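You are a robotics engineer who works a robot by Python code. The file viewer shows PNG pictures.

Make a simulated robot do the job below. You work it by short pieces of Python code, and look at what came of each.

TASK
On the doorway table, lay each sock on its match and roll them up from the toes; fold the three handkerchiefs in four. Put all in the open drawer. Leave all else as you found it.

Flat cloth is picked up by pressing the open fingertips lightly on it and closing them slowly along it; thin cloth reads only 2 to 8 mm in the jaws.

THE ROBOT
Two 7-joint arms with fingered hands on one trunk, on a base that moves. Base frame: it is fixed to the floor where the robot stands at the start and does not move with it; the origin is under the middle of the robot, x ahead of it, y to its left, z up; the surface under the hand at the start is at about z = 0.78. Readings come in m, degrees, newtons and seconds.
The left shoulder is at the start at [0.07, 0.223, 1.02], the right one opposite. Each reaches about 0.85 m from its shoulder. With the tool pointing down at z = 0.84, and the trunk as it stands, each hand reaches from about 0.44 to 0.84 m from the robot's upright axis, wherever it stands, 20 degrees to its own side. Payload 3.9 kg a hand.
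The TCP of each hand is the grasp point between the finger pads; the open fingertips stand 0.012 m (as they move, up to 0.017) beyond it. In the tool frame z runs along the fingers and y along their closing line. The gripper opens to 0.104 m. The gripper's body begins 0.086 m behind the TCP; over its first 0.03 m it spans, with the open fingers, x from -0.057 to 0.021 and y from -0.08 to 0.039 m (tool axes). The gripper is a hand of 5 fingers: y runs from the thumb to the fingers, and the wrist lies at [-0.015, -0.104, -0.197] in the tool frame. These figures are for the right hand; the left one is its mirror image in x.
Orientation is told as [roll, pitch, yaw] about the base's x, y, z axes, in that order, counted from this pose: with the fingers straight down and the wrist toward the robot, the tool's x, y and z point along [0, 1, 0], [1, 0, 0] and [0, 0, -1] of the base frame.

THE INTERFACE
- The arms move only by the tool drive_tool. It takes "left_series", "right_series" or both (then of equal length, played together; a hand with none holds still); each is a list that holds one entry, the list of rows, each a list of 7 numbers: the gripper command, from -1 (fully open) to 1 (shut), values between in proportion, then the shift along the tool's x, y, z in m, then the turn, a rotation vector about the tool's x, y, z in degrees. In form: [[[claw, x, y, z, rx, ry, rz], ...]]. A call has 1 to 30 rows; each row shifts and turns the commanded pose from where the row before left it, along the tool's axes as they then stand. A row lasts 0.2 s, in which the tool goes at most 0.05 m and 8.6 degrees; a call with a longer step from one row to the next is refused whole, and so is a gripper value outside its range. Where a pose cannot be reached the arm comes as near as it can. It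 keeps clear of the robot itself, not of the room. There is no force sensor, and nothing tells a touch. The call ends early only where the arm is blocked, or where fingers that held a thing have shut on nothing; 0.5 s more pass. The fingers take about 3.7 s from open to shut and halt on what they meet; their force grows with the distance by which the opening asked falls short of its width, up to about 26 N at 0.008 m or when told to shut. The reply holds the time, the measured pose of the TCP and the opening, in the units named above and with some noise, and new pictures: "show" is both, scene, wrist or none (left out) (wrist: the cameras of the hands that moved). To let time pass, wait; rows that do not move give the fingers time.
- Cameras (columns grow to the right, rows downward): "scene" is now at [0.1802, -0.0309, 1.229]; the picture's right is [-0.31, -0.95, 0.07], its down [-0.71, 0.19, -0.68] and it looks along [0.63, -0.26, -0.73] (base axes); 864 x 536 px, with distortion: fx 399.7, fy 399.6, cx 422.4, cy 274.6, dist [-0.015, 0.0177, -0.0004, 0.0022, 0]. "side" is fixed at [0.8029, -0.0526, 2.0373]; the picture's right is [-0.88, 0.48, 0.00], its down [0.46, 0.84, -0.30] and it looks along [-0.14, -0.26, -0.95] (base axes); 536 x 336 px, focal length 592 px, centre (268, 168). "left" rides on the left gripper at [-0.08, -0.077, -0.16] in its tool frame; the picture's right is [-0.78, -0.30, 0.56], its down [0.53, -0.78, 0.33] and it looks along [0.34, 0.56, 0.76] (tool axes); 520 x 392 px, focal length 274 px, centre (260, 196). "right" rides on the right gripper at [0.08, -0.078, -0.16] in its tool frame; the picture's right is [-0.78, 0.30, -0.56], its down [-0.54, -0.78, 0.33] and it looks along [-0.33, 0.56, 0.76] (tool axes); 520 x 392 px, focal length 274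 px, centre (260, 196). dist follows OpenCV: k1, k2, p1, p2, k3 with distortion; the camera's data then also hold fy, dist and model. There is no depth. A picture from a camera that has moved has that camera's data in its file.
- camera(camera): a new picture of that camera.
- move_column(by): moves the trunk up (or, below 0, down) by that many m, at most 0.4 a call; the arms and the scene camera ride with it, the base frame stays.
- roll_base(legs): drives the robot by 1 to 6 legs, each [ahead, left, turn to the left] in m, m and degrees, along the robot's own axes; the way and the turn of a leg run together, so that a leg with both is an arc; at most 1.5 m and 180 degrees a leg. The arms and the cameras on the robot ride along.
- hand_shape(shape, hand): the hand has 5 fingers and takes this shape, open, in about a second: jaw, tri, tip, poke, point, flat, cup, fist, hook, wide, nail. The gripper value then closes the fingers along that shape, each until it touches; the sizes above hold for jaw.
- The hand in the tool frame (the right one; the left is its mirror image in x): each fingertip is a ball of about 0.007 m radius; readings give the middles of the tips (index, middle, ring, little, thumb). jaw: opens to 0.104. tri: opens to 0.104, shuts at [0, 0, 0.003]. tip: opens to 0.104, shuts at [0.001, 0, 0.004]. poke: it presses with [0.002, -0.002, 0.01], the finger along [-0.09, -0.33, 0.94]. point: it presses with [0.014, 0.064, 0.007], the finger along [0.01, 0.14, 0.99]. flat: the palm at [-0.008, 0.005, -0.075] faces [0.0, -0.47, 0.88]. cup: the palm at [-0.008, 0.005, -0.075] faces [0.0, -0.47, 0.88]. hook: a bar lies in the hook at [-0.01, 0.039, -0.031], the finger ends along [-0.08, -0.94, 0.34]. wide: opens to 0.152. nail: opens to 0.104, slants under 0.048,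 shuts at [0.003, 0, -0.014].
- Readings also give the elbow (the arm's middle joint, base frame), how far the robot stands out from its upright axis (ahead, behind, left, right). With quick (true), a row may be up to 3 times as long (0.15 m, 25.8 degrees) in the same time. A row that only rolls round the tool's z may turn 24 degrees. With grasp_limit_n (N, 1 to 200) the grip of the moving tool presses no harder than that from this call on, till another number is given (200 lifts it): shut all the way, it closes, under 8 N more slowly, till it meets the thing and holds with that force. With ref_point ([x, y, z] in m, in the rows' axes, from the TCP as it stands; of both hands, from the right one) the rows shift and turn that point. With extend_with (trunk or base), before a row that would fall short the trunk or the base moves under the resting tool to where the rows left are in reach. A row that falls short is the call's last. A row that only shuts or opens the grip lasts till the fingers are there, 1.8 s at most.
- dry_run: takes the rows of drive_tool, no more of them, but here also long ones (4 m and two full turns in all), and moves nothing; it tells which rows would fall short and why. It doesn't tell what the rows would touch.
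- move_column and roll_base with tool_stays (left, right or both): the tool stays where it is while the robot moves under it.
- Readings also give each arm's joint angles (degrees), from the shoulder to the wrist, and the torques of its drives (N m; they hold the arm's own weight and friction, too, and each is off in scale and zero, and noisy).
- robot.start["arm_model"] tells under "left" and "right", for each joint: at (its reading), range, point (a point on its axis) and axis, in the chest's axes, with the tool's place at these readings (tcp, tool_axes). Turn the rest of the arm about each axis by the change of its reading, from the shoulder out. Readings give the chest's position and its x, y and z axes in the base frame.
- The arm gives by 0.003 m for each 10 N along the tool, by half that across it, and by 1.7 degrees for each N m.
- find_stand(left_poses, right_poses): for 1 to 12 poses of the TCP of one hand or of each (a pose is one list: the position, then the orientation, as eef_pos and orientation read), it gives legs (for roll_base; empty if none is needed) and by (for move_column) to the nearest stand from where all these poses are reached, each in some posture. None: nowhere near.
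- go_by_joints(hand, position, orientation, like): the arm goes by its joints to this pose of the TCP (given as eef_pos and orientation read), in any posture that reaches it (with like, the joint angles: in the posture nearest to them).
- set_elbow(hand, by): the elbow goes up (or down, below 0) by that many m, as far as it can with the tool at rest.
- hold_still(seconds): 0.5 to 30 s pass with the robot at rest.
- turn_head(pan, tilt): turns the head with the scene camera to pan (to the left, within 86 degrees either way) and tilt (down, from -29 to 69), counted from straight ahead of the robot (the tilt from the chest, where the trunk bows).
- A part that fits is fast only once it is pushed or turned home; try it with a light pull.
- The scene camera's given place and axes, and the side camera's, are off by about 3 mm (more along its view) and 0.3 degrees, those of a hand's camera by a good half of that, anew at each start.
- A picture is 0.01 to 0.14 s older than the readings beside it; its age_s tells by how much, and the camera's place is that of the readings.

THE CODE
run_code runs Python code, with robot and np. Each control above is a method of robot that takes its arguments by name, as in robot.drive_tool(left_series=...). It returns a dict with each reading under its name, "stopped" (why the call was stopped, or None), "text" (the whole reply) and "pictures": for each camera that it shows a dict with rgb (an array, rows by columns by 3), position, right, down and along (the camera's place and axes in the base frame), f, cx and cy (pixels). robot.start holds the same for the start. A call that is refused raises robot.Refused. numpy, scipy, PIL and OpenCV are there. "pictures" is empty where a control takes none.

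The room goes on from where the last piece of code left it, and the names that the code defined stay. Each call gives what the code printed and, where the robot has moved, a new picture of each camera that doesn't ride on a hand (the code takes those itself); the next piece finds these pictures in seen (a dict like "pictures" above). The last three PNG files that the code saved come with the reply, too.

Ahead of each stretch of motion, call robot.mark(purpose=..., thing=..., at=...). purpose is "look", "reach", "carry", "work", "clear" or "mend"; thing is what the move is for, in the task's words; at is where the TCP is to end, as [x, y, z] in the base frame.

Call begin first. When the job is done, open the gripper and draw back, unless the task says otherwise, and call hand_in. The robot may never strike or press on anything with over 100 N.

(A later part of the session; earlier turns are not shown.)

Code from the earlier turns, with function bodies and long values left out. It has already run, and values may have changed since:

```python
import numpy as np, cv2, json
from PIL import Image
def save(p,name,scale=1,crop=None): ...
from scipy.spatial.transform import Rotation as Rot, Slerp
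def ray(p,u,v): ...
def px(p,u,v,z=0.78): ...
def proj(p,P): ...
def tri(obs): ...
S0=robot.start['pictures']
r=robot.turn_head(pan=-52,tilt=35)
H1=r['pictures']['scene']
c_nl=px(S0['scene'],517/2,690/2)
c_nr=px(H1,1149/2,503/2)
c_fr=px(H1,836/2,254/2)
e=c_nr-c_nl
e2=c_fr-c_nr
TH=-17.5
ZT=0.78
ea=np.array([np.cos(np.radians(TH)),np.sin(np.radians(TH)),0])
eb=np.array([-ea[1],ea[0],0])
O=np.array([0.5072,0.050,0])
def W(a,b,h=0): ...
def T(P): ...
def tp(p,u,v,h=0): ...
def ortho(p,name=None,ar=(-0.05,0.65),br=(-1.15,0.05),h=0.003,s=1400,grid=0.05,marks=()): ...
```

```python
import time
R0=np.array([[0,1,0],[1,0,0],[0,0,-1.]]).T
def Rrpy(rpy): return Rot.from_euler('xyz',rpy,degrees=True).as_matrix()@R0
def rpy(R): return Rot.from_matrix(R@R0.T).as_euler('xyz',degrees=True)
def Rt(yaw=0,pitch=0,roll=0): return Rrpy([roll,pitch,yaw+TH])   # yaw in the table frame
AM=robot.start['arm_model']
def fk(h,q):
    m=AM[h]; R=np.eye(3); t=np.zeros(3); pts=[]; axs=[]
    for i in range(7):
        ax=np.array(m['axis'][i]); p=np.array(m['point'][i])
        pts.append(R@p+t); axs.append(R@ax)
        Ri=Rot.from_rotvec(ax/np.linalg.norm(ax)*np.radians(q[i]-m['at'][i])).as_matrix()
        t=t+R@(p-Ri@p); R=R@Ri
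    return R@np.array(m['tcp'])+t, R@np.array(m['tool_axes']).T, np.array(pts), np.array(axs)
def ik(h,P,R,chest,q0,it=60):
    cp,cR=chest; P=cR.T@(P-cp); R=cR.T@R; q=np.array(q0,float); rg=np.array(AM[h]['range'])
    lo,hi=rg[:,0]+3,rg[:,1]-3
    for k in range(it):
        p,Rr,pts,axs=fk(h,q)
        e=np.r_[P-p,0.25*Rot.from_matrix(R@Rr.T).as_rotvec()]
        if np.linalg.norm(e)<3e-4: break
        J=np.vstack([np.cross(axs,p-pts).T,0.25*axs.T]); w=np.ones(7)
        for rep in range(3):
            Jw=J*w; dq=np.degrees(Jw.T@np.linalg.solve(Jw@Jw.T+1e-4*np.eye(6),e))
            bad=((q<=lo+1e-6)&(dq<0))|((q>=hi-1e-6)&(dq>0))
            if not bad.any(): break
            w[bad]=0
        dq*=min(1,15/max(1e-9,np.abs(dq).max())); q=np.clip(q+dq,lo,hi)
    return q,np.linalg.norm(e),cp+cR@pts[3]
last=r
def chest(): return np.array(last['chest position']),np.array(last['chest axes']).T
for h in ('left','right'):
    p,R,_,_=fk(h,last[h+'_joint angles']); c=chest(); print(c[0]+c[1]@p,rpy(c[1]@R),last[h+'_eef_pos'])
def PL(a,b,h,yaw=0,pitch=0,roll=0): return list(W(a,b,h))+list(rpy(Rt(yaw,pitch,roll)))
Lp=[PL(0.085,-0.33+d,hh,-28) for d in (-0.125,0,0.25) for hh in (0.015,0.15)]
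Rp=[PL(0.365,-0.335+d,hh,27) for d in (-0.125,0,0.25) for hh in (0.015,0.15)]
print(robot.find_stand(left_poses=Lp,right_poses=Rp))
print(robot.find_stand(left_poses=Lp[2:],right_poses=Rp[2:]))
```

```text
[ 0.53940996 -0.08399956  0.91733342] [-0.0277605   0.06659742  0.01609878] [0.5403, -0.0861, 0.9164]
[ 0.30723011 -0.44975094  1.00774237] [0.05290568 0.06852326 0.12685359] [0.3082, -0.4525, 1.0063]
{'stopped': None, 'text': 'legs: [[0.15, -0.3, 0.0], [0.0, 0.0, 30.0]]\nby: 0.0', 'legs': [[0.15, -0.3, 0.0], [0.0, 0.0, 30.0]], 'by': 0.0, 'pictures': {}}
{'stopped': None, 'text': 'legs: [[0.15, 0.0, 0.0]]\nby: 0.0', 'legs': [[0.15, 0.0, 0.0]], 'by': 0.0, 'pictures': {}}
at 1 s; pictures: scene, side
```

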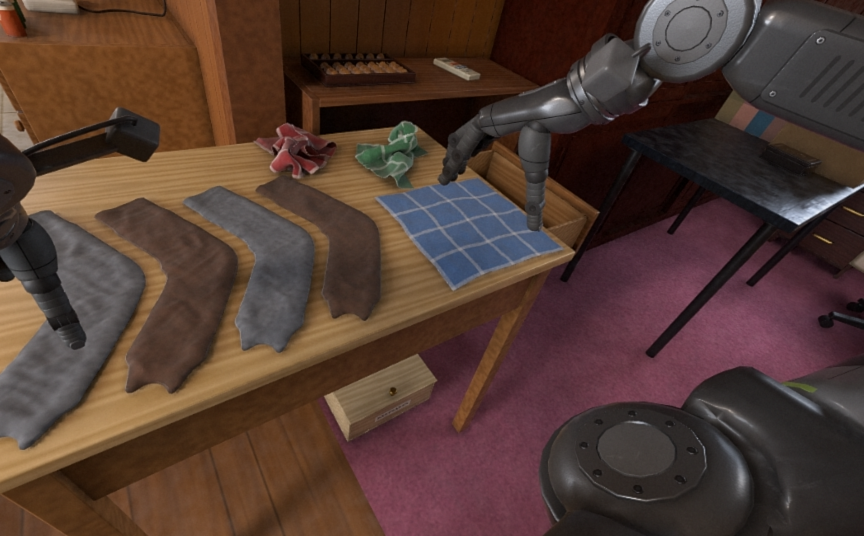

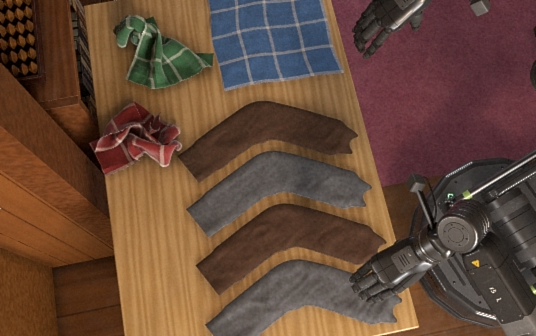

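```python
def chest_at(a,b,hd,z=1.0276,bow=12.1,x=0.029):
    Rz=Rot.from_euler('z',hd+TH,degrees=True).as_matrix()
    p=W(a,b); p[2]=0
    return p+Rz@np.array([x,0,z]), Rz@Rot.from_euler('y',bow,degrees=True).as_matrix()
QL=np.array(last['left_joint angles']); QR=np.array(last['right_joint angles'])
def reach(h,pose,ch,seeds=None):
    best=None
    for s in (seeds or [QL,QR,[60,40,-40,90,40,-60,30]]):
        q,e,el=ik(h,W(*pose[:3]),Rt(*pose[3:]),ch,s)
        if best is None or e<best[1]: best=(q,e,el)
        if e<1e-3: break
    return best
for st in [(-0.36,-0.25,0),(-0.36,-0.30,10),(-0.34,-0.35,17),(-0.38,-0.28,17),(-0.33,-0.25,17)]:
    ch=chest_at(*st); print(st)
    for h,a,b,y in (('left',0.085,-0.33,-28),('right',0.365,-0.335,27)):
        for d in (-0.125,0,0.25):
            q,e,el=reach(h,(a,b+d,0.015,y),ch); print(' ',h,d,np.round(q),round(e,4),np.round(T(el),2))
```

```text
(-0.36, -0.25, 0)
  left -0.125 [ 95.  -8. -89.  91.  48. -81.  73.] 0.0 [ 0.03 -0.09  0.2 ]
  left 0 [ 93.  14. -87. 113.  48. -82.  72.] 0.0 [0.03 0.03 0.19]
  left 0.25 [ 88.  62. -80. 132.  58. -65.  46.] 0.0 [-0.13  0.26  0.2 ]
  right -0.125 [ 93.  31. -75.  56.  80. -56.  -4.] 0.0001 [-0.01 -0.62  0.2 ]
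  right 0 [ 94.  18. -78.  55.  72. -57.  10.] 0.0 [ 0.02 -0.56  0.2 ]
  right 0.25 [ 99. -20. -90.  19.  78. -48.  17.] 0.0244 [ 0.01 -0.34  0.22]
(-0.36, -0.3, 10)
  left -0.125 [ 95. -11. -89.  92.  49. -77.  67.] 0.0001 [-0.01 -0.09  0.2 ]
  left 0 [ 93.  11. -87. 111.  50. -77.  64.] 0.0 [-0.02  0.03  0.19]
  left 0.25 [ 89.  56. -80. 123.  64. -61.  33.] 0.0 [-0.18  0.22  0.2 ]
  right -0.125 [ 91.  45. -77.  71.  75. -56.  10.] 0.0 [ 0.02 -0.68  0.2 ]
  right 0 [ 93.  30. -79.  68.  67. -58.  23.] 0.0002 [ 0.06 -0.6   0.2 ]
  right 0.25 [ 98. -20. -82.   8.  71. -50.  15.] 0.0108 [ 0.02 -0.33  0.22]
(-0.34, -0.35, 17)
  left -0.125 [ 94.  -9. -89.  99.  49. -77.  65.] 0.0 [-0.02 -0.09  0.2 ]
  left 0 [ 92.  13. -86. 115.  51. -75.  59.] 0.0 [-0.05  0.03  0.19]
  left 0.25 [ 89.  54. -79. 119.  70. -59.  22.] 0.0 [-0.22  0.19  0.2 ]
  right -0.125 [ 90.  55. -78.  85.  69. -58.  24.] 0.0001 [ 0.06 -0.73  0.2 ]
  right 0 [ 93.  38. -80.  79.  62. -62.  35.] 0.0 [ 0.1  -0.64  0.2 ]
  right 0.25 [ 98. -15. -77.  14.  62. -54.  23.] 0.0001 [ 0.05 -0.35  0.22]
(-0.38, -0.28, 17)
  left -0.125 [102. -20. -96.  79.  59. -66.  65.] 0.028 [-0.06 -0.08  0.17]
  left 0 [ 94.  -1. -87.  98.  52. -73.  57.] 0.0002 [-0.06  0.03  0.19]
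  left 0.25 [ 91.  40. -81. 113.  65. -62.  31.] 0.0 [-0.19  0.22  0.19]
  right -0.125 [ 90.  56. -76.  72.  79. -55.   6.] 0.0 [ 0.01 -0.66  0.2 ]
  right 0 [ 92.  42. -78.  71.  69. -58.  21.] 0.0 [ 0.05 -0.59  0.2 ]
  right 0.25 [ 97.  -2. -78.  26.  64. -56.  22.] 0.0002 [ 0.05 -0.35  0.21]
(-0.33, -0.25, 17)
  left -0.125 [ 97. -20. -93.  86.  53. -76.  73.] 0.0625 [-0.02 -0.06  0.14]
  left 0 [ 94.  -5. -89. 105.  49. -78.  66.] 0.0 [-0.01  0.03  0.19]
  left 0.25 [ 90.  40. -82. 124.  59. -66.  41.] 0.0 [-0.14  0.25  0.19]
  right -0.125 [ 88.  67. -77.  86.  78. -54.  11.] 0.0 [ 0.02 -0.68  0.21]
  right 0 [ 91.  53. -78.  88.  66. -59.  28.] 0.0 [ 0.07 -0.62  0.2 ]
  right 0.25 [ 95.  14. -81.  61.  57. -63.  41.] 0.0001 [ 0.12 -0.41  0.2 ]
at 1 s; pictures: none, as the robot has not moved
```

```python
print(T(px(S0['side'],410,233,0.15)),T(px(S0['side'],410,233,0.0)))
def base_t():
    x,y,hd=last['robot x, y, heading']; t=T([x,y,0]); return np.array([t[0],t[1],hd-TH])
def leg_to(a,b,hd):
    a0,b0,h0=base_t(); dth=np.radians(hd-h0); c,s=np.cos(np.radians(h0)),np.sin(np.radians(h0))
    d=np.array([c*(a-a0)+s*(b-b0),-s*(a-a0)+c*(b-b0)])
    if abs(dth)>1e-3:
        M=np.array([[np.sin(dth),-(1-np.cos(dth))],[1-np.cos(dth),np.sin(dth)]])/dth; d=np.linalg.solve(M,d)
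    return [float(d[0]),float(d[1]),float(hd-h0)]
def status(r=None):
    r=r or last
    print('t',r['time'],'stopped',r['stopped'])
    for h in ('left','right'):
        o=np.array(r[h+'_orientation'],float); o[2]-=TH
        print(h,'abh',np.round(T(r[h+'_eef_pos']),4),'rpy',np.round(o,1),'w',r[h+'_width'],'q',r[h+'_joint angles'],'tq',r[h+'_joint torques'])
robot.mark(purpose='reach',thing='grey sock',at=list(W(0.085,-0.33,0.1)))
t0=time.time()
last=robot.roll_base(legs=[leg_to(-0.32,-0.29,10)]); print(last['text']); print(base_t())
last=robot.move_column(by=0.10); print(last['text'])
last=robot.turn_head(pan=-5,tilt=48)
status(); print(time.time()-t0)
```

```text
[-0.21035578 -0.28500647 -0.63      ] [-0.25194077 -0.30694844 -0.78      ]
time: 3.6
left_eef_pos: [0.6377, -0.2885, 0.9167]
left_orientation: [0.1, 0.1, -7.6]
left_width: 0.1036
left_shape: jaw
left_fingertips: [[-0.0062, 0.0581, 0.0031], [0.011, 0.0584, 0.0037], [0.028, 0.0602, -0.0006], [0.0436, 0.0569, -0.0198], [-0.0001, -0.0589, 0.0016]]
left_joint angles: [106.2, 3.6, -77.8, 89.0, 56.8, -97.8, 79.6]
left_joint torques: [17.72, -0.13, 7.88, 0.89, -0.88, 0.24, 0.0]
left_elbow: [0.537, 0.038, 1.048]
right_eef_pos: [0.359, -0.6205, 1.0066]
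right_orientation: [0.1, 0.1, -7.6]
right_width: 0.1036
right_shape: jaw
right_fingertips: [[0.0061, 0.0581, 0.0029], [-0.0103, 0.0588, 0.0041], [-0.0281, 0.0588, -0.0004], [-0.0433, 0.0566, -0.0196], [-0.0006, -0.0583, 0.002]]
right_joint angles: [64.9, 134.7, -36.0, 123.8, 123.0, -58.2, 3.4]
right_joint torques: [-1.06, 6.71, 5.76, -3.89, -0.01, 0.8, 0.04]
right_elbow: [-0.045, -0.578, 1.167]
trunk travel left (down, up): [-0.148, 0.243]
robot x, y, heading: [0.1152, -0.1318, -7.5]
stands out: [0.62, 0.43, 0.28, 0.54]
chest position: [0.1445, -0.1376, 1.0276]
chest axes: [[0.9692, -0.1297, -0.2094], [0.133, 0.9911, 0.0019], [0.2073, -0.0297, 0.9778]]
head pan, tilt: [-52.1, 35.0]
[-0.31918873 -0.29126242 10.        ]
time: 5.4
left_eef_pos: [0.6376, -0.289, 1.0154]
left_orientation: [-0.1, 0.0, -7.6]
left_width: 0.1036
left_shape: jaw
left_fingertips: [[-0.0062, 0.0581, 0.0031], [0.011, 0.0584, 0.0037], [0.028, 0.0602, -0.0006], [0.0436, 0.0569, -0.0198], [-0.0001, -0.0589, 0.0016]]
left_joint angles: [81.2, -3.9, -57.1, 81.3, 32.2, -105.6, 60.7]
left_joint torques: [18.74, -2.13, 7.0, 3.47, -0.69, 0.39, -0.06]
left_elbow: [0.486, 0.004, 1.068]
right_eef_pos: [0.3587, -0.6209, 1.1053]
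right_orientation: [-0.1, 0.0, -7.6]
right_width: 0.1036
right_shape: jaw
right_fingertips: [[0.0061, 0.0581, 0.0029], [-0.0103, 0.0588, 0.0041], [-0.0281, 0.0588, -0.0004], [-0.0433, 0.0566, -0.0196], [-0.0006, -0.0583, 0.002]]
right_joint angles: [61.0, 119.5, -33.9, 121.7, 109.0, -66.9, 13.9]
right_joint torques: [0.49, 5.65, 6.66, -3.15, -0.01, 0.68, 0.08]
right_elbow: [-0.04, -0.629, 1.228]
trunk travel left (down, up): [-0.248, 0.143]
robot x, y, heading: [0.1152, -0.1318, -7.5]
stands out: [0.62, 0.39, 0.28, 0.59]
chest position: [0.1056, -0.1334, 1.1334]
chest axes: [[0.9884, -0.1325, -0.0749], [0.133, 0.9911, 0.0026], [0.0739, -0.0126, 0.9972]]
head pan, tilt: [-52.1, 35.0]
t 6.9 stopped None
left abh [ 0.2261 -0.2843  0.2369] rpy [0.  0.  9.9] w 0.1036 q [81.5, -3.9, -57.1, 81.1, 32.3, -105.6, 60.7] tq [18.02, -1.64, 6.63, 3.76, -0.76, 0.45, -0.01]
right abh [ 0.0598 -0.6843  0.3264] rpy [0.  0.1 9.9] w 0.1036 q [60.9, 119.4, -33.6, 121.5, 109.1, -67.1, 13.9] tq [0.85, 6.57, 6.51, -3.13, -0.11, 0.75, 0.07]
5.827612638473511
at 7 s; pictures: scene, side
```

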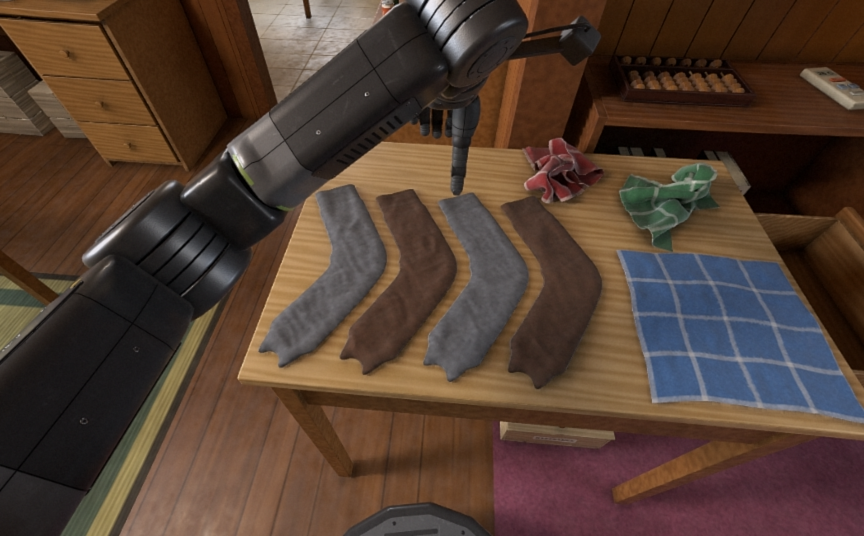

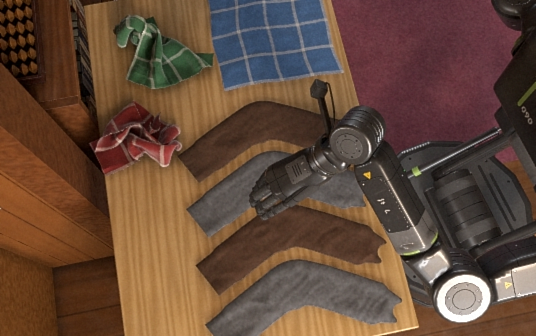

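```python
H2=seen['scene']
ortho(H2,'a.png',ar=(-0.03,0.5),br=(-0.62,0.03),s=2200,h=0.005)
ch=chest()
for h,a,b,y in (('left',0.085,-0.33,-28),('right',0.365,-0.335,27)):
    for d in (-0.125,0,0.25):
        q,e,el=reach(h,(a,b+d,0.015,y),ch); print(' ',h,d,np.round(q),round(e,4),np.round(T(el),2))
CMD={}
def sync(h=None):
    for k in (('left','right') if h is None else (h,)):
        w=CMD[k][2] if k in CMD else 0.104
        CMD[k]=[np.array(last[k+'_eef_pos'],float),Rrpy(last[k+'_orientation']),w]
sync()
def wp(a,b,h,yaw=0,pitch=0,roll=0,w=None): return (W(a,b,h),Rt(yaw,pitch,roll),w)
def claw(w): return float(np.clip(1-2*w/WMAX,-1,1))
WMAX=0.104
def seg_n(c,t,v,om):
    d=np.linalg.norm(t[0]-c[0]); an=np.degrees(Rot.from_matrix(c[1].T@t[1]).magnitude())
    dw=abs((c[2] if t[2] is None else t[2])-c[2])
    return max(1,int(np.ceil(max(d/(v*0.2),an/(om*0.2),dw/0.0056)-1e-6)))
def plan(L=None,R=None,v=0.15,om=35,ns=None):
    """L,R: lists of waypoints (equal length if both); gives dense pose lists"""
    hs={k:x for k,x in (('left',L),('right',R)) if x is not None}
    cur={k:list(CMD[k]) for k in hs}; out={k:[] for k in hs}; m=len(list(hs.values())[0])
    vs=v if isinstance(v,(list,tuple)) else [v]*m
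    for i in range(m):
        tg={k:(hs[k][i] if hs[k][i] is not None else tuple(cur[k])) for k in hs}
        n=max(seg_n(cur[k],tg[k],vs[i],om) for k in hs)
        if ns and ns[i]: n=max(ns[i],max(seg_n(cur[k],(tg[k][0],tg[k][1],None),0.245,42) for k in hs))
        for k in hs:
            c,t=cur[k],tg[k]; w1=c[2] if t[2] is None else t[2]; rv=Rot.from_matrix(c[1].T@t[1]).as_rotvec()
            for j in range(1,n+1):
                s=j/n; out[k].append((c[0]+(t[0]-c[0])*s,c[1]@Rot.from_rotvec(rv*s).as_matrix(),c[2]+(w1-c[2])*s))
            cur[k]=[t[0],t[1],w1]
    return out
def rows_of(k,poses,start=None):
    c=start or CMD[k]; rows=[]
    for p in poses:
        rows.append([claw(p[2])]+[float(x) for x in c[1].T@(p[0]-c[0])]+[float(x) for x in np.degrees(Rot.from_matrix(c[1].T@p[1]).as_rotvec())]); c=p
    return rows
def run(out,show='none',quiet=False,**kw):
    global last
    n=len(list(out.values())[0]); nch=int(np.ceil(n/30)); per=int(np.ceil(n/nch))
    for i in range(0,n,per):
        args={k+'_series':[rows_of(k,out[k][i:i+per])] for k in out}
        last=robot.drive_tool(**args,show=show if i+per>=n else 'none',**kw)
        for k in out: CMD[k]=list(out[k][min(n,i+per)-1])
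        if last['stopped']:
            print('STOPPED',last['stopped']); print(last['text'][:600])
            for k in out: sync(k)
            status(); raise RuntimeError('stopped')
    if not quiet:
        for k in out:
            e=T(last[k+'_eef_pos'])-T(CMD[k][0]); er=np.degrees(Rot.from_matrix(Rrpy(last[k+'_orientation'])@CMD[k][1].T).magnitude())
            print('t %.1f'%last['time'],k,'abh',np.round(T(last[k+'_eef_pos']),4),'err mm',np.round(e*1000,1),'deg %.1f'%er,'w',last[k+'_width'],'tq',last[k+'_joint torques'])
    return last
def go(L=None,R=None,v=0.15,om=35,ns=None,**kw): return run(plan(L,R,v,om,ns),**kw)
def dry(L=None,R=None):
    args={}
    for k,x in (('left',L),('right',R)):
        if x is None: continue
        c=CMD[k]; ps=[]
        for t in x:
            t=t if t is not None else c
            c=(t[0],t[1],c[2] if t[2] is None else t[2]); ps.append(c)
        args[k+'_series']=[rows_of(k,ps)]
    print(robot.dry_run(**args)['text'])
def cam(n): return robot.camera(camera=n)['pictures'][n]
Lw=[wp(0.085,-0.33,0.08,-28),wp(0.085,-0.33,0.015,-28),wp(0.085,-0.33,0.14,-28),wp(0.085,-0.08,0.14,-28),wp(0.085,-0.08,0.02,-28),wp(0.085,-0.08,0.1,-28),wp(0.085,-0.455,0.1,-28),wp(0.085,-0.455,0.015,-28)]
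Rw=[wp(0.365,-0.335,0.08,27),wp(0.365,-0.335,0.015,27),wp(0.365,-0.335,0.14,27),wp(0.365,-0.085,0.14,27),wp(0.365,-0.085,0.02,27),wp(0.365,-0.085,0.1,27),wp(0.365,-0.46,0.1,27),wp(0.365,-0.46,0.015,27)]
dry(Lw,Rw)
```

```text
left -0.125 [  79.  -11. -101.   88.   39.  -67.   73.] 0.0 [-0.01 -0.09  0.26]
  left 0 [  78.   11. -100.  107.   36.  -66.   70.] 0.0002 [-0.03  0.03  0.26]
  left 0.25 [ 76.  54. -95. 118.  47. -47.  40.] 0.0001 [-0.18  0.22  0.28]
  right -0.125 [ 78.  43. -88.  67.  76. -41.  11.] 0.0001 [ 0.02 -0.67  0.28]
  right 0 [ 79.  28. -89.  62.  65. -44.  26.] 0.0 [ 0.06 -0.59  0.27]
  right 0.25 [ 80. -20. -83.   8.  65. -40.  17.] 0.0211 [ 0.01 -0.33  0.28]
right hand would fall short: row 4, 5, 6 (row 4: the arm is stretched; short by 0.017 m and 0.0 degrees; another posture of the arm reaches the last pose; with extend_with the robot looks for a place from which the rows are in reach)
left fingertips at the last pose, as now bent (base frame): [[0.487, -0.454, 0.793], [0.5, -0.442, 0.792], [0.513, -0.431, 0.796], [0.522, -0.419, 0.815], [0.41, -0.366, 0.794]]
right fingertips at the last pose, as now bent (base frame): [[0.774, -0.482, 0.794], [0.777, -0.498, 0.793], [0.78, -0.515, 0.797], [0.781, -0.53, 0.816], [0.659, -0.507, 0.795]]
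at 7 s; pictures: scene, side, a.png
```

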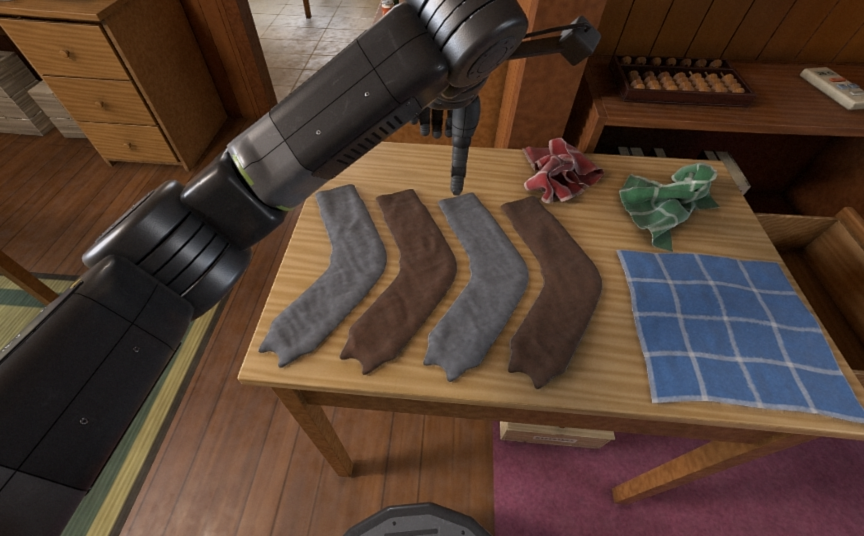

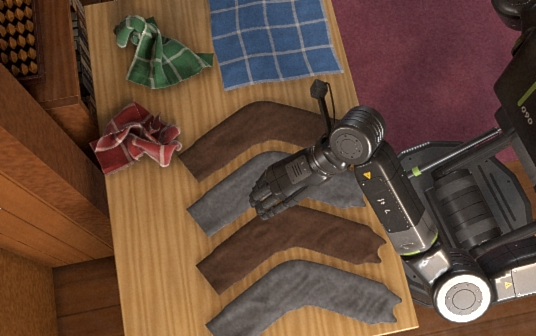

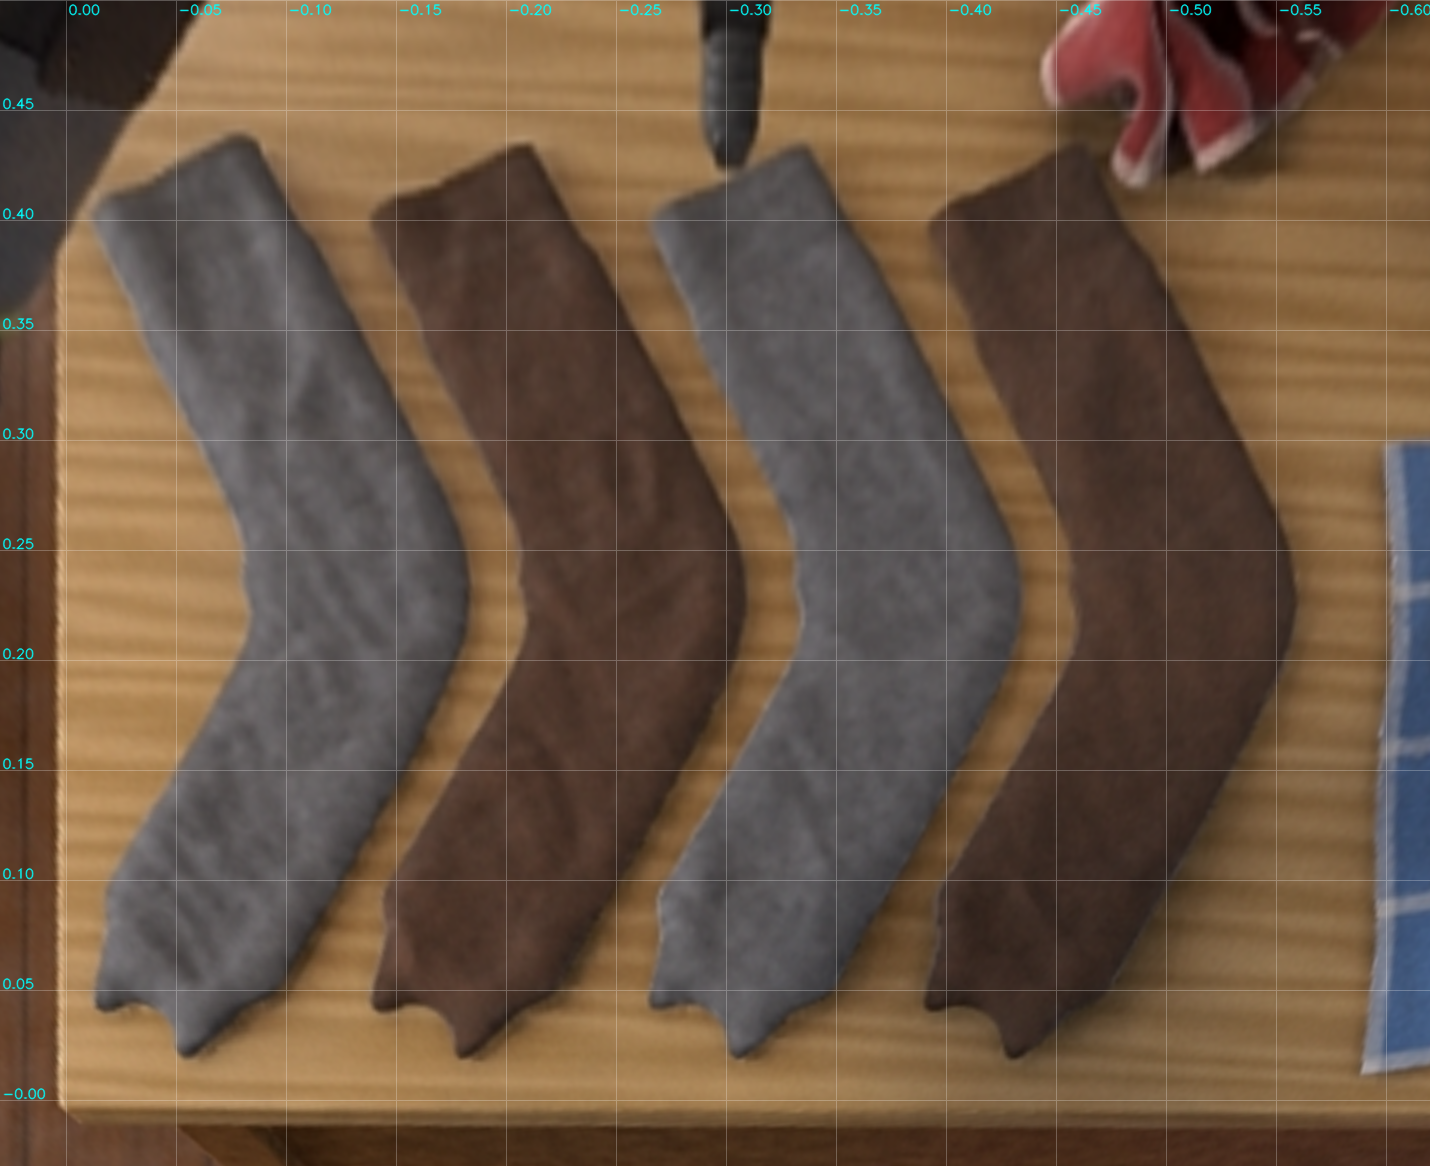

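```python
robot.mark(purpose='reach',thing='grey sock',at=list(W(0.09,-0.327,0.018)))
go(L=[wp(0.09,-0.327,0.05,-28,w=0.05)],R=[wp(0.36,-0.335,0.05,27,w=0.05)],v=0.2,show='wrist')
print(last['left_fingertips'],last['right_fingertips'])
PLc=last['pictures']['left'];PRc=last['pictures']['right']
save(np.hstack([PLc['rgb'],PRc['rgb']]),'a.png',1.6)
dry([wp(0.09,-0.077,0.1,-28),wp(0.09,-0.077,0.025,-28)],[wp(0.36,-0.085,0.1,27,-10),wp(0.36,-0.085,0.025,27,-10)])
```

```text
t 11.0 left abh [ 0.0898 -0.3258  0.0514] err mm [-0.2  1.2  1.4] deg 0.4 w 0.05 tq [15.17, -1.56, 8.03, 4.39, -0.62, 0.44, -0.03]
t 11.0 right abh [ 0.3604 -0.3338  0.0522] err mm [0.4 1.2 2.2] deg 0.1 w 0.0492 tq [17.46, 1.68, 5.62, 4.09, -0.08, 0.66, 0.07]
[[-0.0057, 0.032, 0.0035], [0.0106, 0.0325, 0.0034], [0.0265, 0.0331, 0.0001], [0.0431, 0.0346, -0.0128], [-0.0003, -0.0326, 0.0031]] [[0.0059, 0.032, 0.0043], [-0.011, 0.031, 0.0037], [-0.0269, 0.0315, -0.0008], [-0.0416, 0.0358, -0.0116], [-0.0001, -0.0332, 0.0031]]
every row is in reach
left fingertips at the last pose, as now bent (base frame): [[0.588, -0.076, 0.802], [0.601, -0.065, 0.802], [0.612, -0.054, 0.806], [0.625, -0.044, 0.818], [0.546, -0.026, 0.804]]
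right fingertips at the last pose, as now bent (base frame): [[0.857, -0.127, 0.81], [0.859, -0.144, 0.81], [0.861, -0.16, 0.813], [0.865, -0.174, 0.826], [0.794, -0.144, 0.799]]
at 11 s; pictures: scene, side, a.png
```

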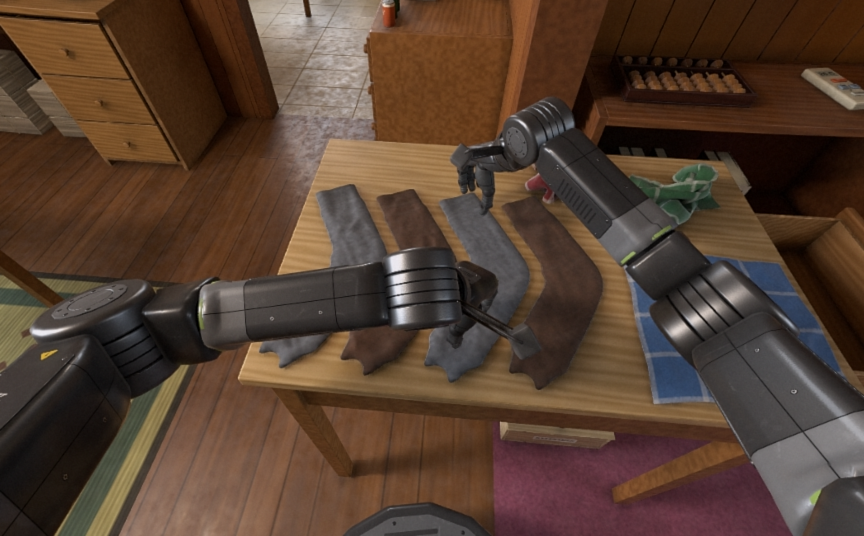

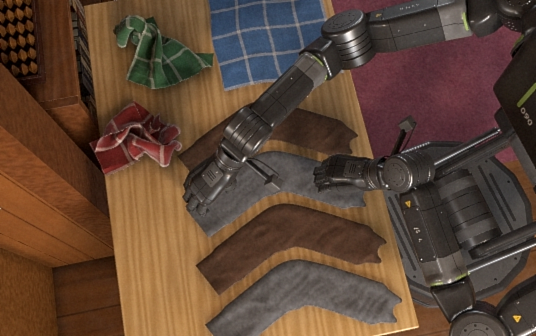

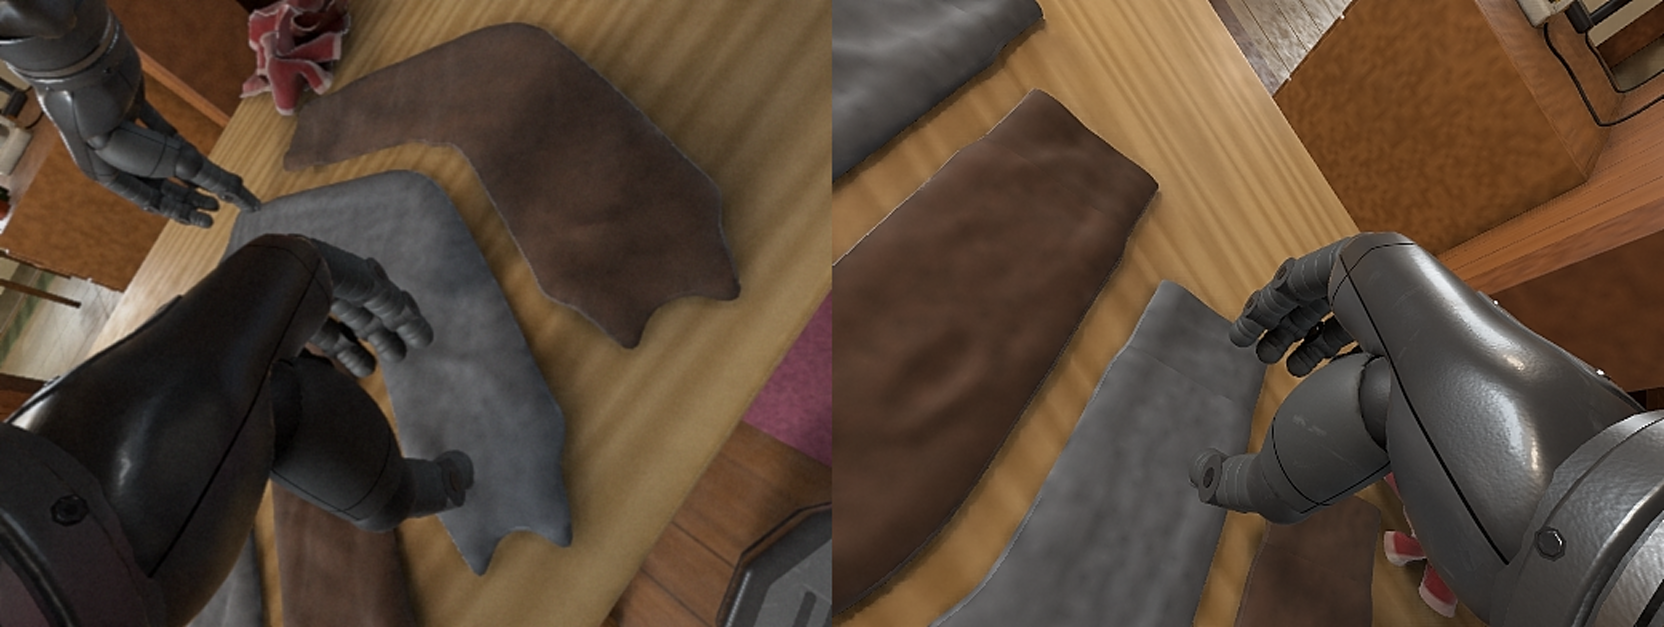

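```python
def rel(k,da=0,db=0,dh=0,w=None): return (CMD[k][0]+da*ea+db*eb+np.array([0,0,dh]),CMD[k][1],w)
def tq(k,n=8):
    out=[]
    for i in range(n):
        r=robot.camera(camera='side')
        if k+'_joint torques' not in r: return np.array(last[k+'_joint torques'])
        out.append(r[k+'_joint torques'])
    return np.mean(out,0)
go(L=[wp(0.09,-0.327,0.019,-28)],R=[wp(0.36,-0.335,0.019,27)],v=0.06)
print(robot.camera(camera='side').keys())
print(np.round(tq('left'),2),np.round(tq('right'),2))
go(L=[wp(0.09,-0.327,0.014,-28)],R=[wp(0.36,-0.335,0.014,27)],v=0.02,show='wrist')
print(np.round(tq('left'),2),np.round(tq('right'),2))
def wr(name='w.png',s=1.6):
    save(np.hstack([cam('left')['rgb'],cam('right')['rgb']]),name,s)
wr()
```

```text
t 12.1 left abh [ 0.0899 -0.3256  0.0204] err mm [-0.1  1.4  1.4] deg 0.4 w 0.05 tq [13.98, -2.69, 7.57, 4.5, -0.71, 0.56, -0.01]
t 12.1 right abh [ 0.3607 -0.334   0.0215] err mm [0.7 1.  2.5] deg 0.1 w 0.0492 tq [16.31, 0.66, 5.25, 4.43, -0.16, 0.68, 0.11]
dict_keys(['stopped', 'text', 'taken', 'pictures'])
[ 1.398e+01 -2.690e+00  7.570e+00  4.500e+00 -7.100e-01  5.600e-01
 -1.000e-02] [16.31  0.66  5.25  4.43 -0.16  0.68  0.11]
t 13.0 left abh [ 0.0895 -0.3259  0.0157] err mm [-0.5  1.1  1.7] deg 0.4 w 0.05 tq [13.77, -1.74, 7.5, 4.79, -0.76, 0.61, -0.05]
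t 13.0 right abh [ 0.3603 -0.3336  0.016 ] err mm [0.3 1.4 2. ] deg 0.1 w 0.0492 tq [16.53, 1.35, 5.35, 4.34, -0.08, 0.76, 0.09]
[13.77 -1.74  7.5   4.79 -0.76  0.61 -0.05] [16.53  1.35  5.35  4.34 -0.08  0.76  0.09]
at 13 s; pictures: scene, side, w.png
```

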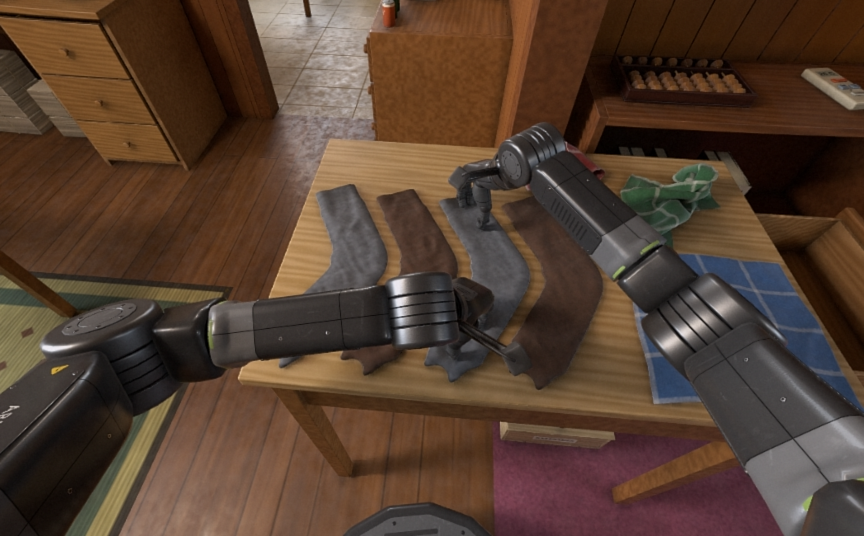

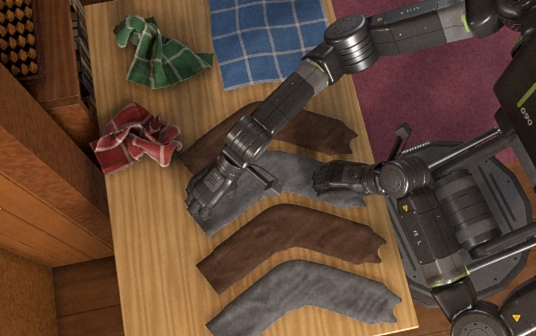

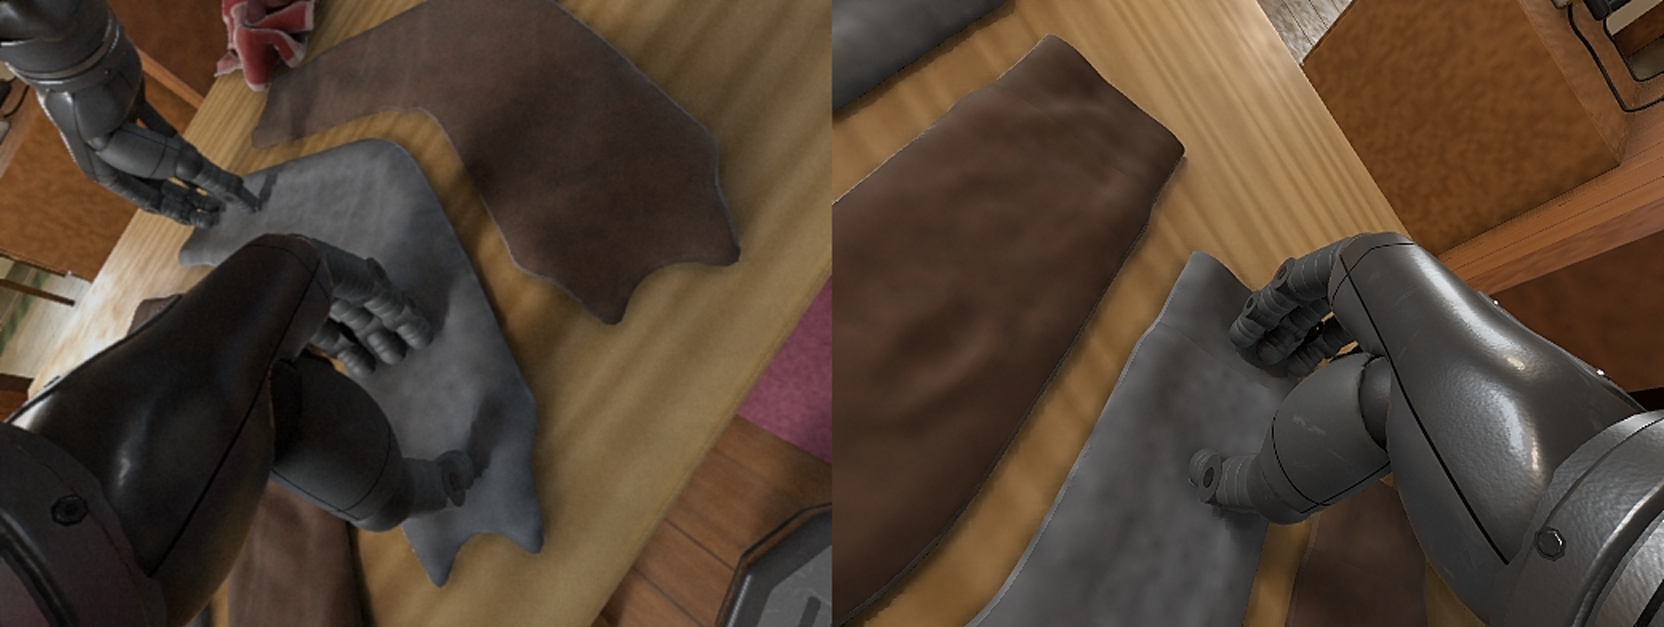

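```python
def dirv(yaw): return np.array([np.cos(np.radians(yaw)),np.sin(np.radians(yaw))])
go(L=[wp(0.09,-0.327,0.012,-28)],R=[wp(0.36,-0.335,0.0115,27)],v=0.02)
gl=np.array([0.09,-0.327])+0.02*dirv(-28); gr=np.array([0.36,-0.335])-0.02*dirv(27)
go(L=[wp(*gl,0.012,-28,w=0.0)],R=[wp(*gr,0.0115,27,w=0.0)],ns=[11],grasp_limit_n=10)
wr()
```

```text
t 13.9 left abh [ 0.0894 -0.3258  0.0142] err mm [-0.6  1.2  2.2] deg 0.3 w 0.05 tq [13.99, -2.64, 7.37, 4.49, -0.62, 0.51, 0.0]
t 13.9 right abh [ 0.3604 -0.3335  0.0143] err mm [0.4 1.5 2.8] deg 0.1 w 0.0496 tq [15.76, 1.57, 5.28, 3.96, -0.06, 0.62, 0.02]
t 16.6 left abh [ 0.107  -0.3353  0.0133] err mm [-0.7  1.1  1.3] deg 0.4 w 0.0116 tq [15.24, -2.93, 7.67, 4.2, -0.63, 0.6, -0.06]
t 16.6 right abh [ 0.3428 -0.343   0.0136] err mm [0.6 1.1 2.1] deg 0.1 w 0.0084 tq [15.98, 1.21, 5.72, 3.72, -0.06, 0.69, -0.01]
at 17 s; pictures: scene, side, w.png
```

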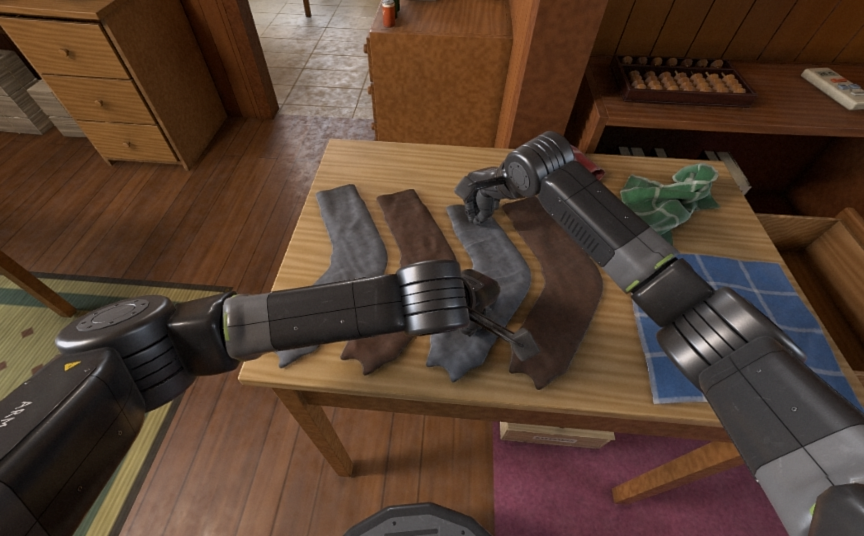

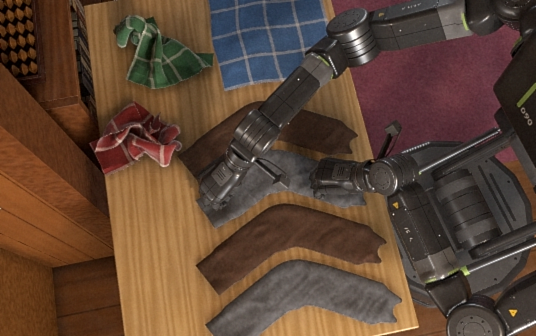

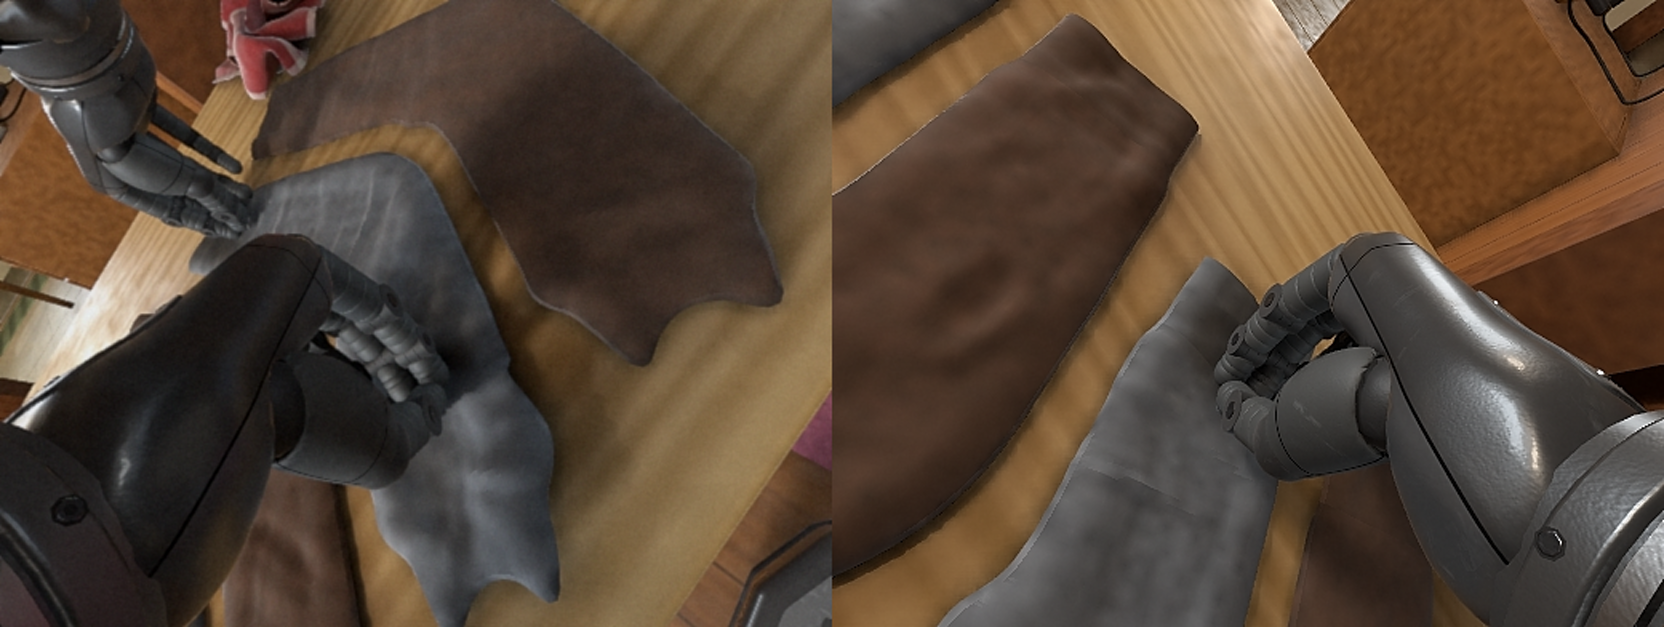

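```python
robot.mark(purpose='carry',thing='grey sock',at=list(W(0.107,-0.086,0.03)))
go(L=[rel('left'),rel('left',dh=0.035)],R=[rel('right'),rel('right',dh=0.035)],v=0.05,ns=[2,0])
wr()
```

```text
STOPPED stopped in row 5 (left hand): the held thing left the tool; the commanded pose is now the measured one
time: 18.0
left_eef_pos: [0.5081, -0.3018, 0.816]
left_orientation: [0.2, 0.3, -45.4]
left_width: 0.0
left_shape: jaw
left_fingertips: [[-0.0078, 0.0046, 0.006], [0.0114, 0.0031, 0.0043], [0.0269, -0.0001, -0.0005], [0.0423, 0.0019, -0.0115], [0.001, -0.0043, 0.0039]]
left_joint angles: [66.2, 9.9, -82.2, 103.8, 34.1, -76.0, 53.6]
left_joint torques: [15.4, -2.77, 7.87, 4.45, -0.59, 0.44, -0.04]
left_elbow: [0.466, 0.083, 0.979]
right_eef_pos: [0.7308, -0.3796, 0.816]
right_orientation: [0.1, 0.0, 9.5]
right_width: 0.0
right_shape: jaw
right_fingertips: [[0.007, 0.0029, 0.0041], [-0.0116, 0.00
t 18.0 stopped stopped in row 5 (left hand): the held thing left the tool; the commanded pose is now the measured one
left abh [ 0.1066 -0.3352  0.036 ] rpy [  0.2   0.3 -27.9] w 0.0 q [66.2, 9.9, -82.2, 103.8, 34.1, -76.0, 53.6] tq [15.4, -2.77, 7.87, 4.45, -0.59, 0.44, -0.04]
right abh [ 0.3424 -0.3425  0.036 ] rpy [ 0.1  0.  27. ] w 0.0 q [58.7, 25.6, -47.3, 73.6, 42.2, -65.8, 15.6] tq [16.45, 1.77, 6.28, 3.35, -0.05, 0.68, 0.02]
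Traceback (most recent call last):
  File "code12", line 3, in <module>
    go(L=[rel('left'),rel('left',dh=0.035)],R=[rel('right'),rel('right',dh=0.035)],v=0.05,ns=[2,0])
    ~~^^^^^^^^^^^^^^^^^^^^^^^^^^^^^^^^^^^^^^^^^^^^^^^^^^^^^^^^^^^^^^^^^^^^^^^^^^^^^^^^^^^^^^^^^^^^^
  File "code8", line 57, in go
    def go(L=None,R=None,v=0.15,om=35,ns=None,**kw): return run(plan(L,R,v,om,ns),**kw)
                                                            ~~~^^^^^^^^^^^^^^^^^^^^^^^^
  File "code8", line 51, in run
    status(); raise RuntimeError('stopped')
              ^^^^^^^^^^^^^^^^^^^^^^^^^^^^^
RuntimeError: stopped
at 18 s; pictures: scene, side
```

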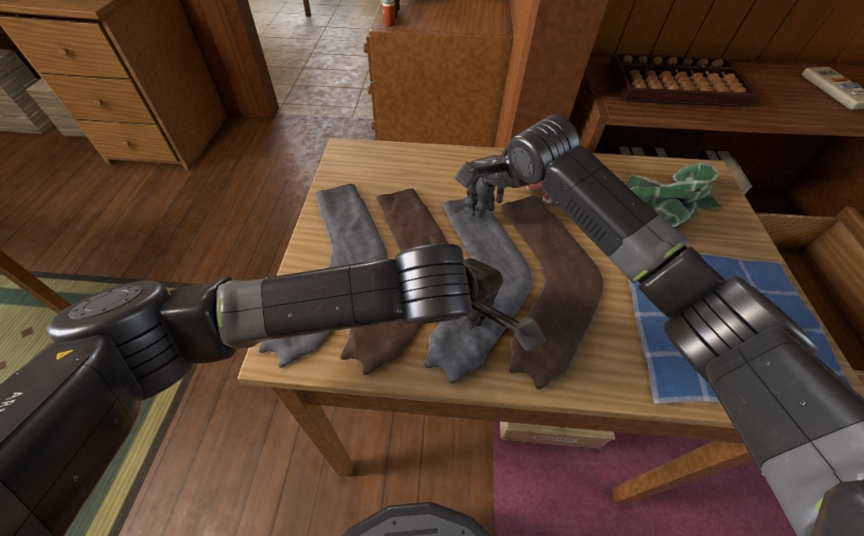

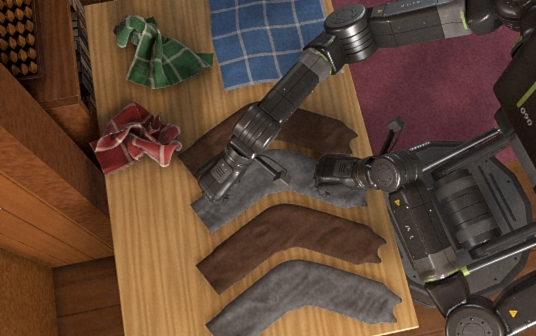

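```python
wr()
ortho(seen['side'],'a.png',ar=(-0.03,0.5),br=(-0.62,0.03),s=1800,h=0.005)
def force(k,r=None):
    """Jacobian columns for reading vertical force from torques"""
    r=r or last; p,R,pts,axs=fk(k,r[k+'_joint angles']); cR=np.array(r['chest axes']).T
    return (np.cross(axs,p-pts)@cR.T)
print(np.round(force('left')[:,2],3),np.round(force('right')[:,2],3))
```

```text
[ 0.38  -0.16   0.359  0.18  -0.072  0.071  0.009] [ 0.611 -0.035  0.308  0.255 -0.011  0.104  0.009]
at 20 s; pictures: w.png, a.png
```

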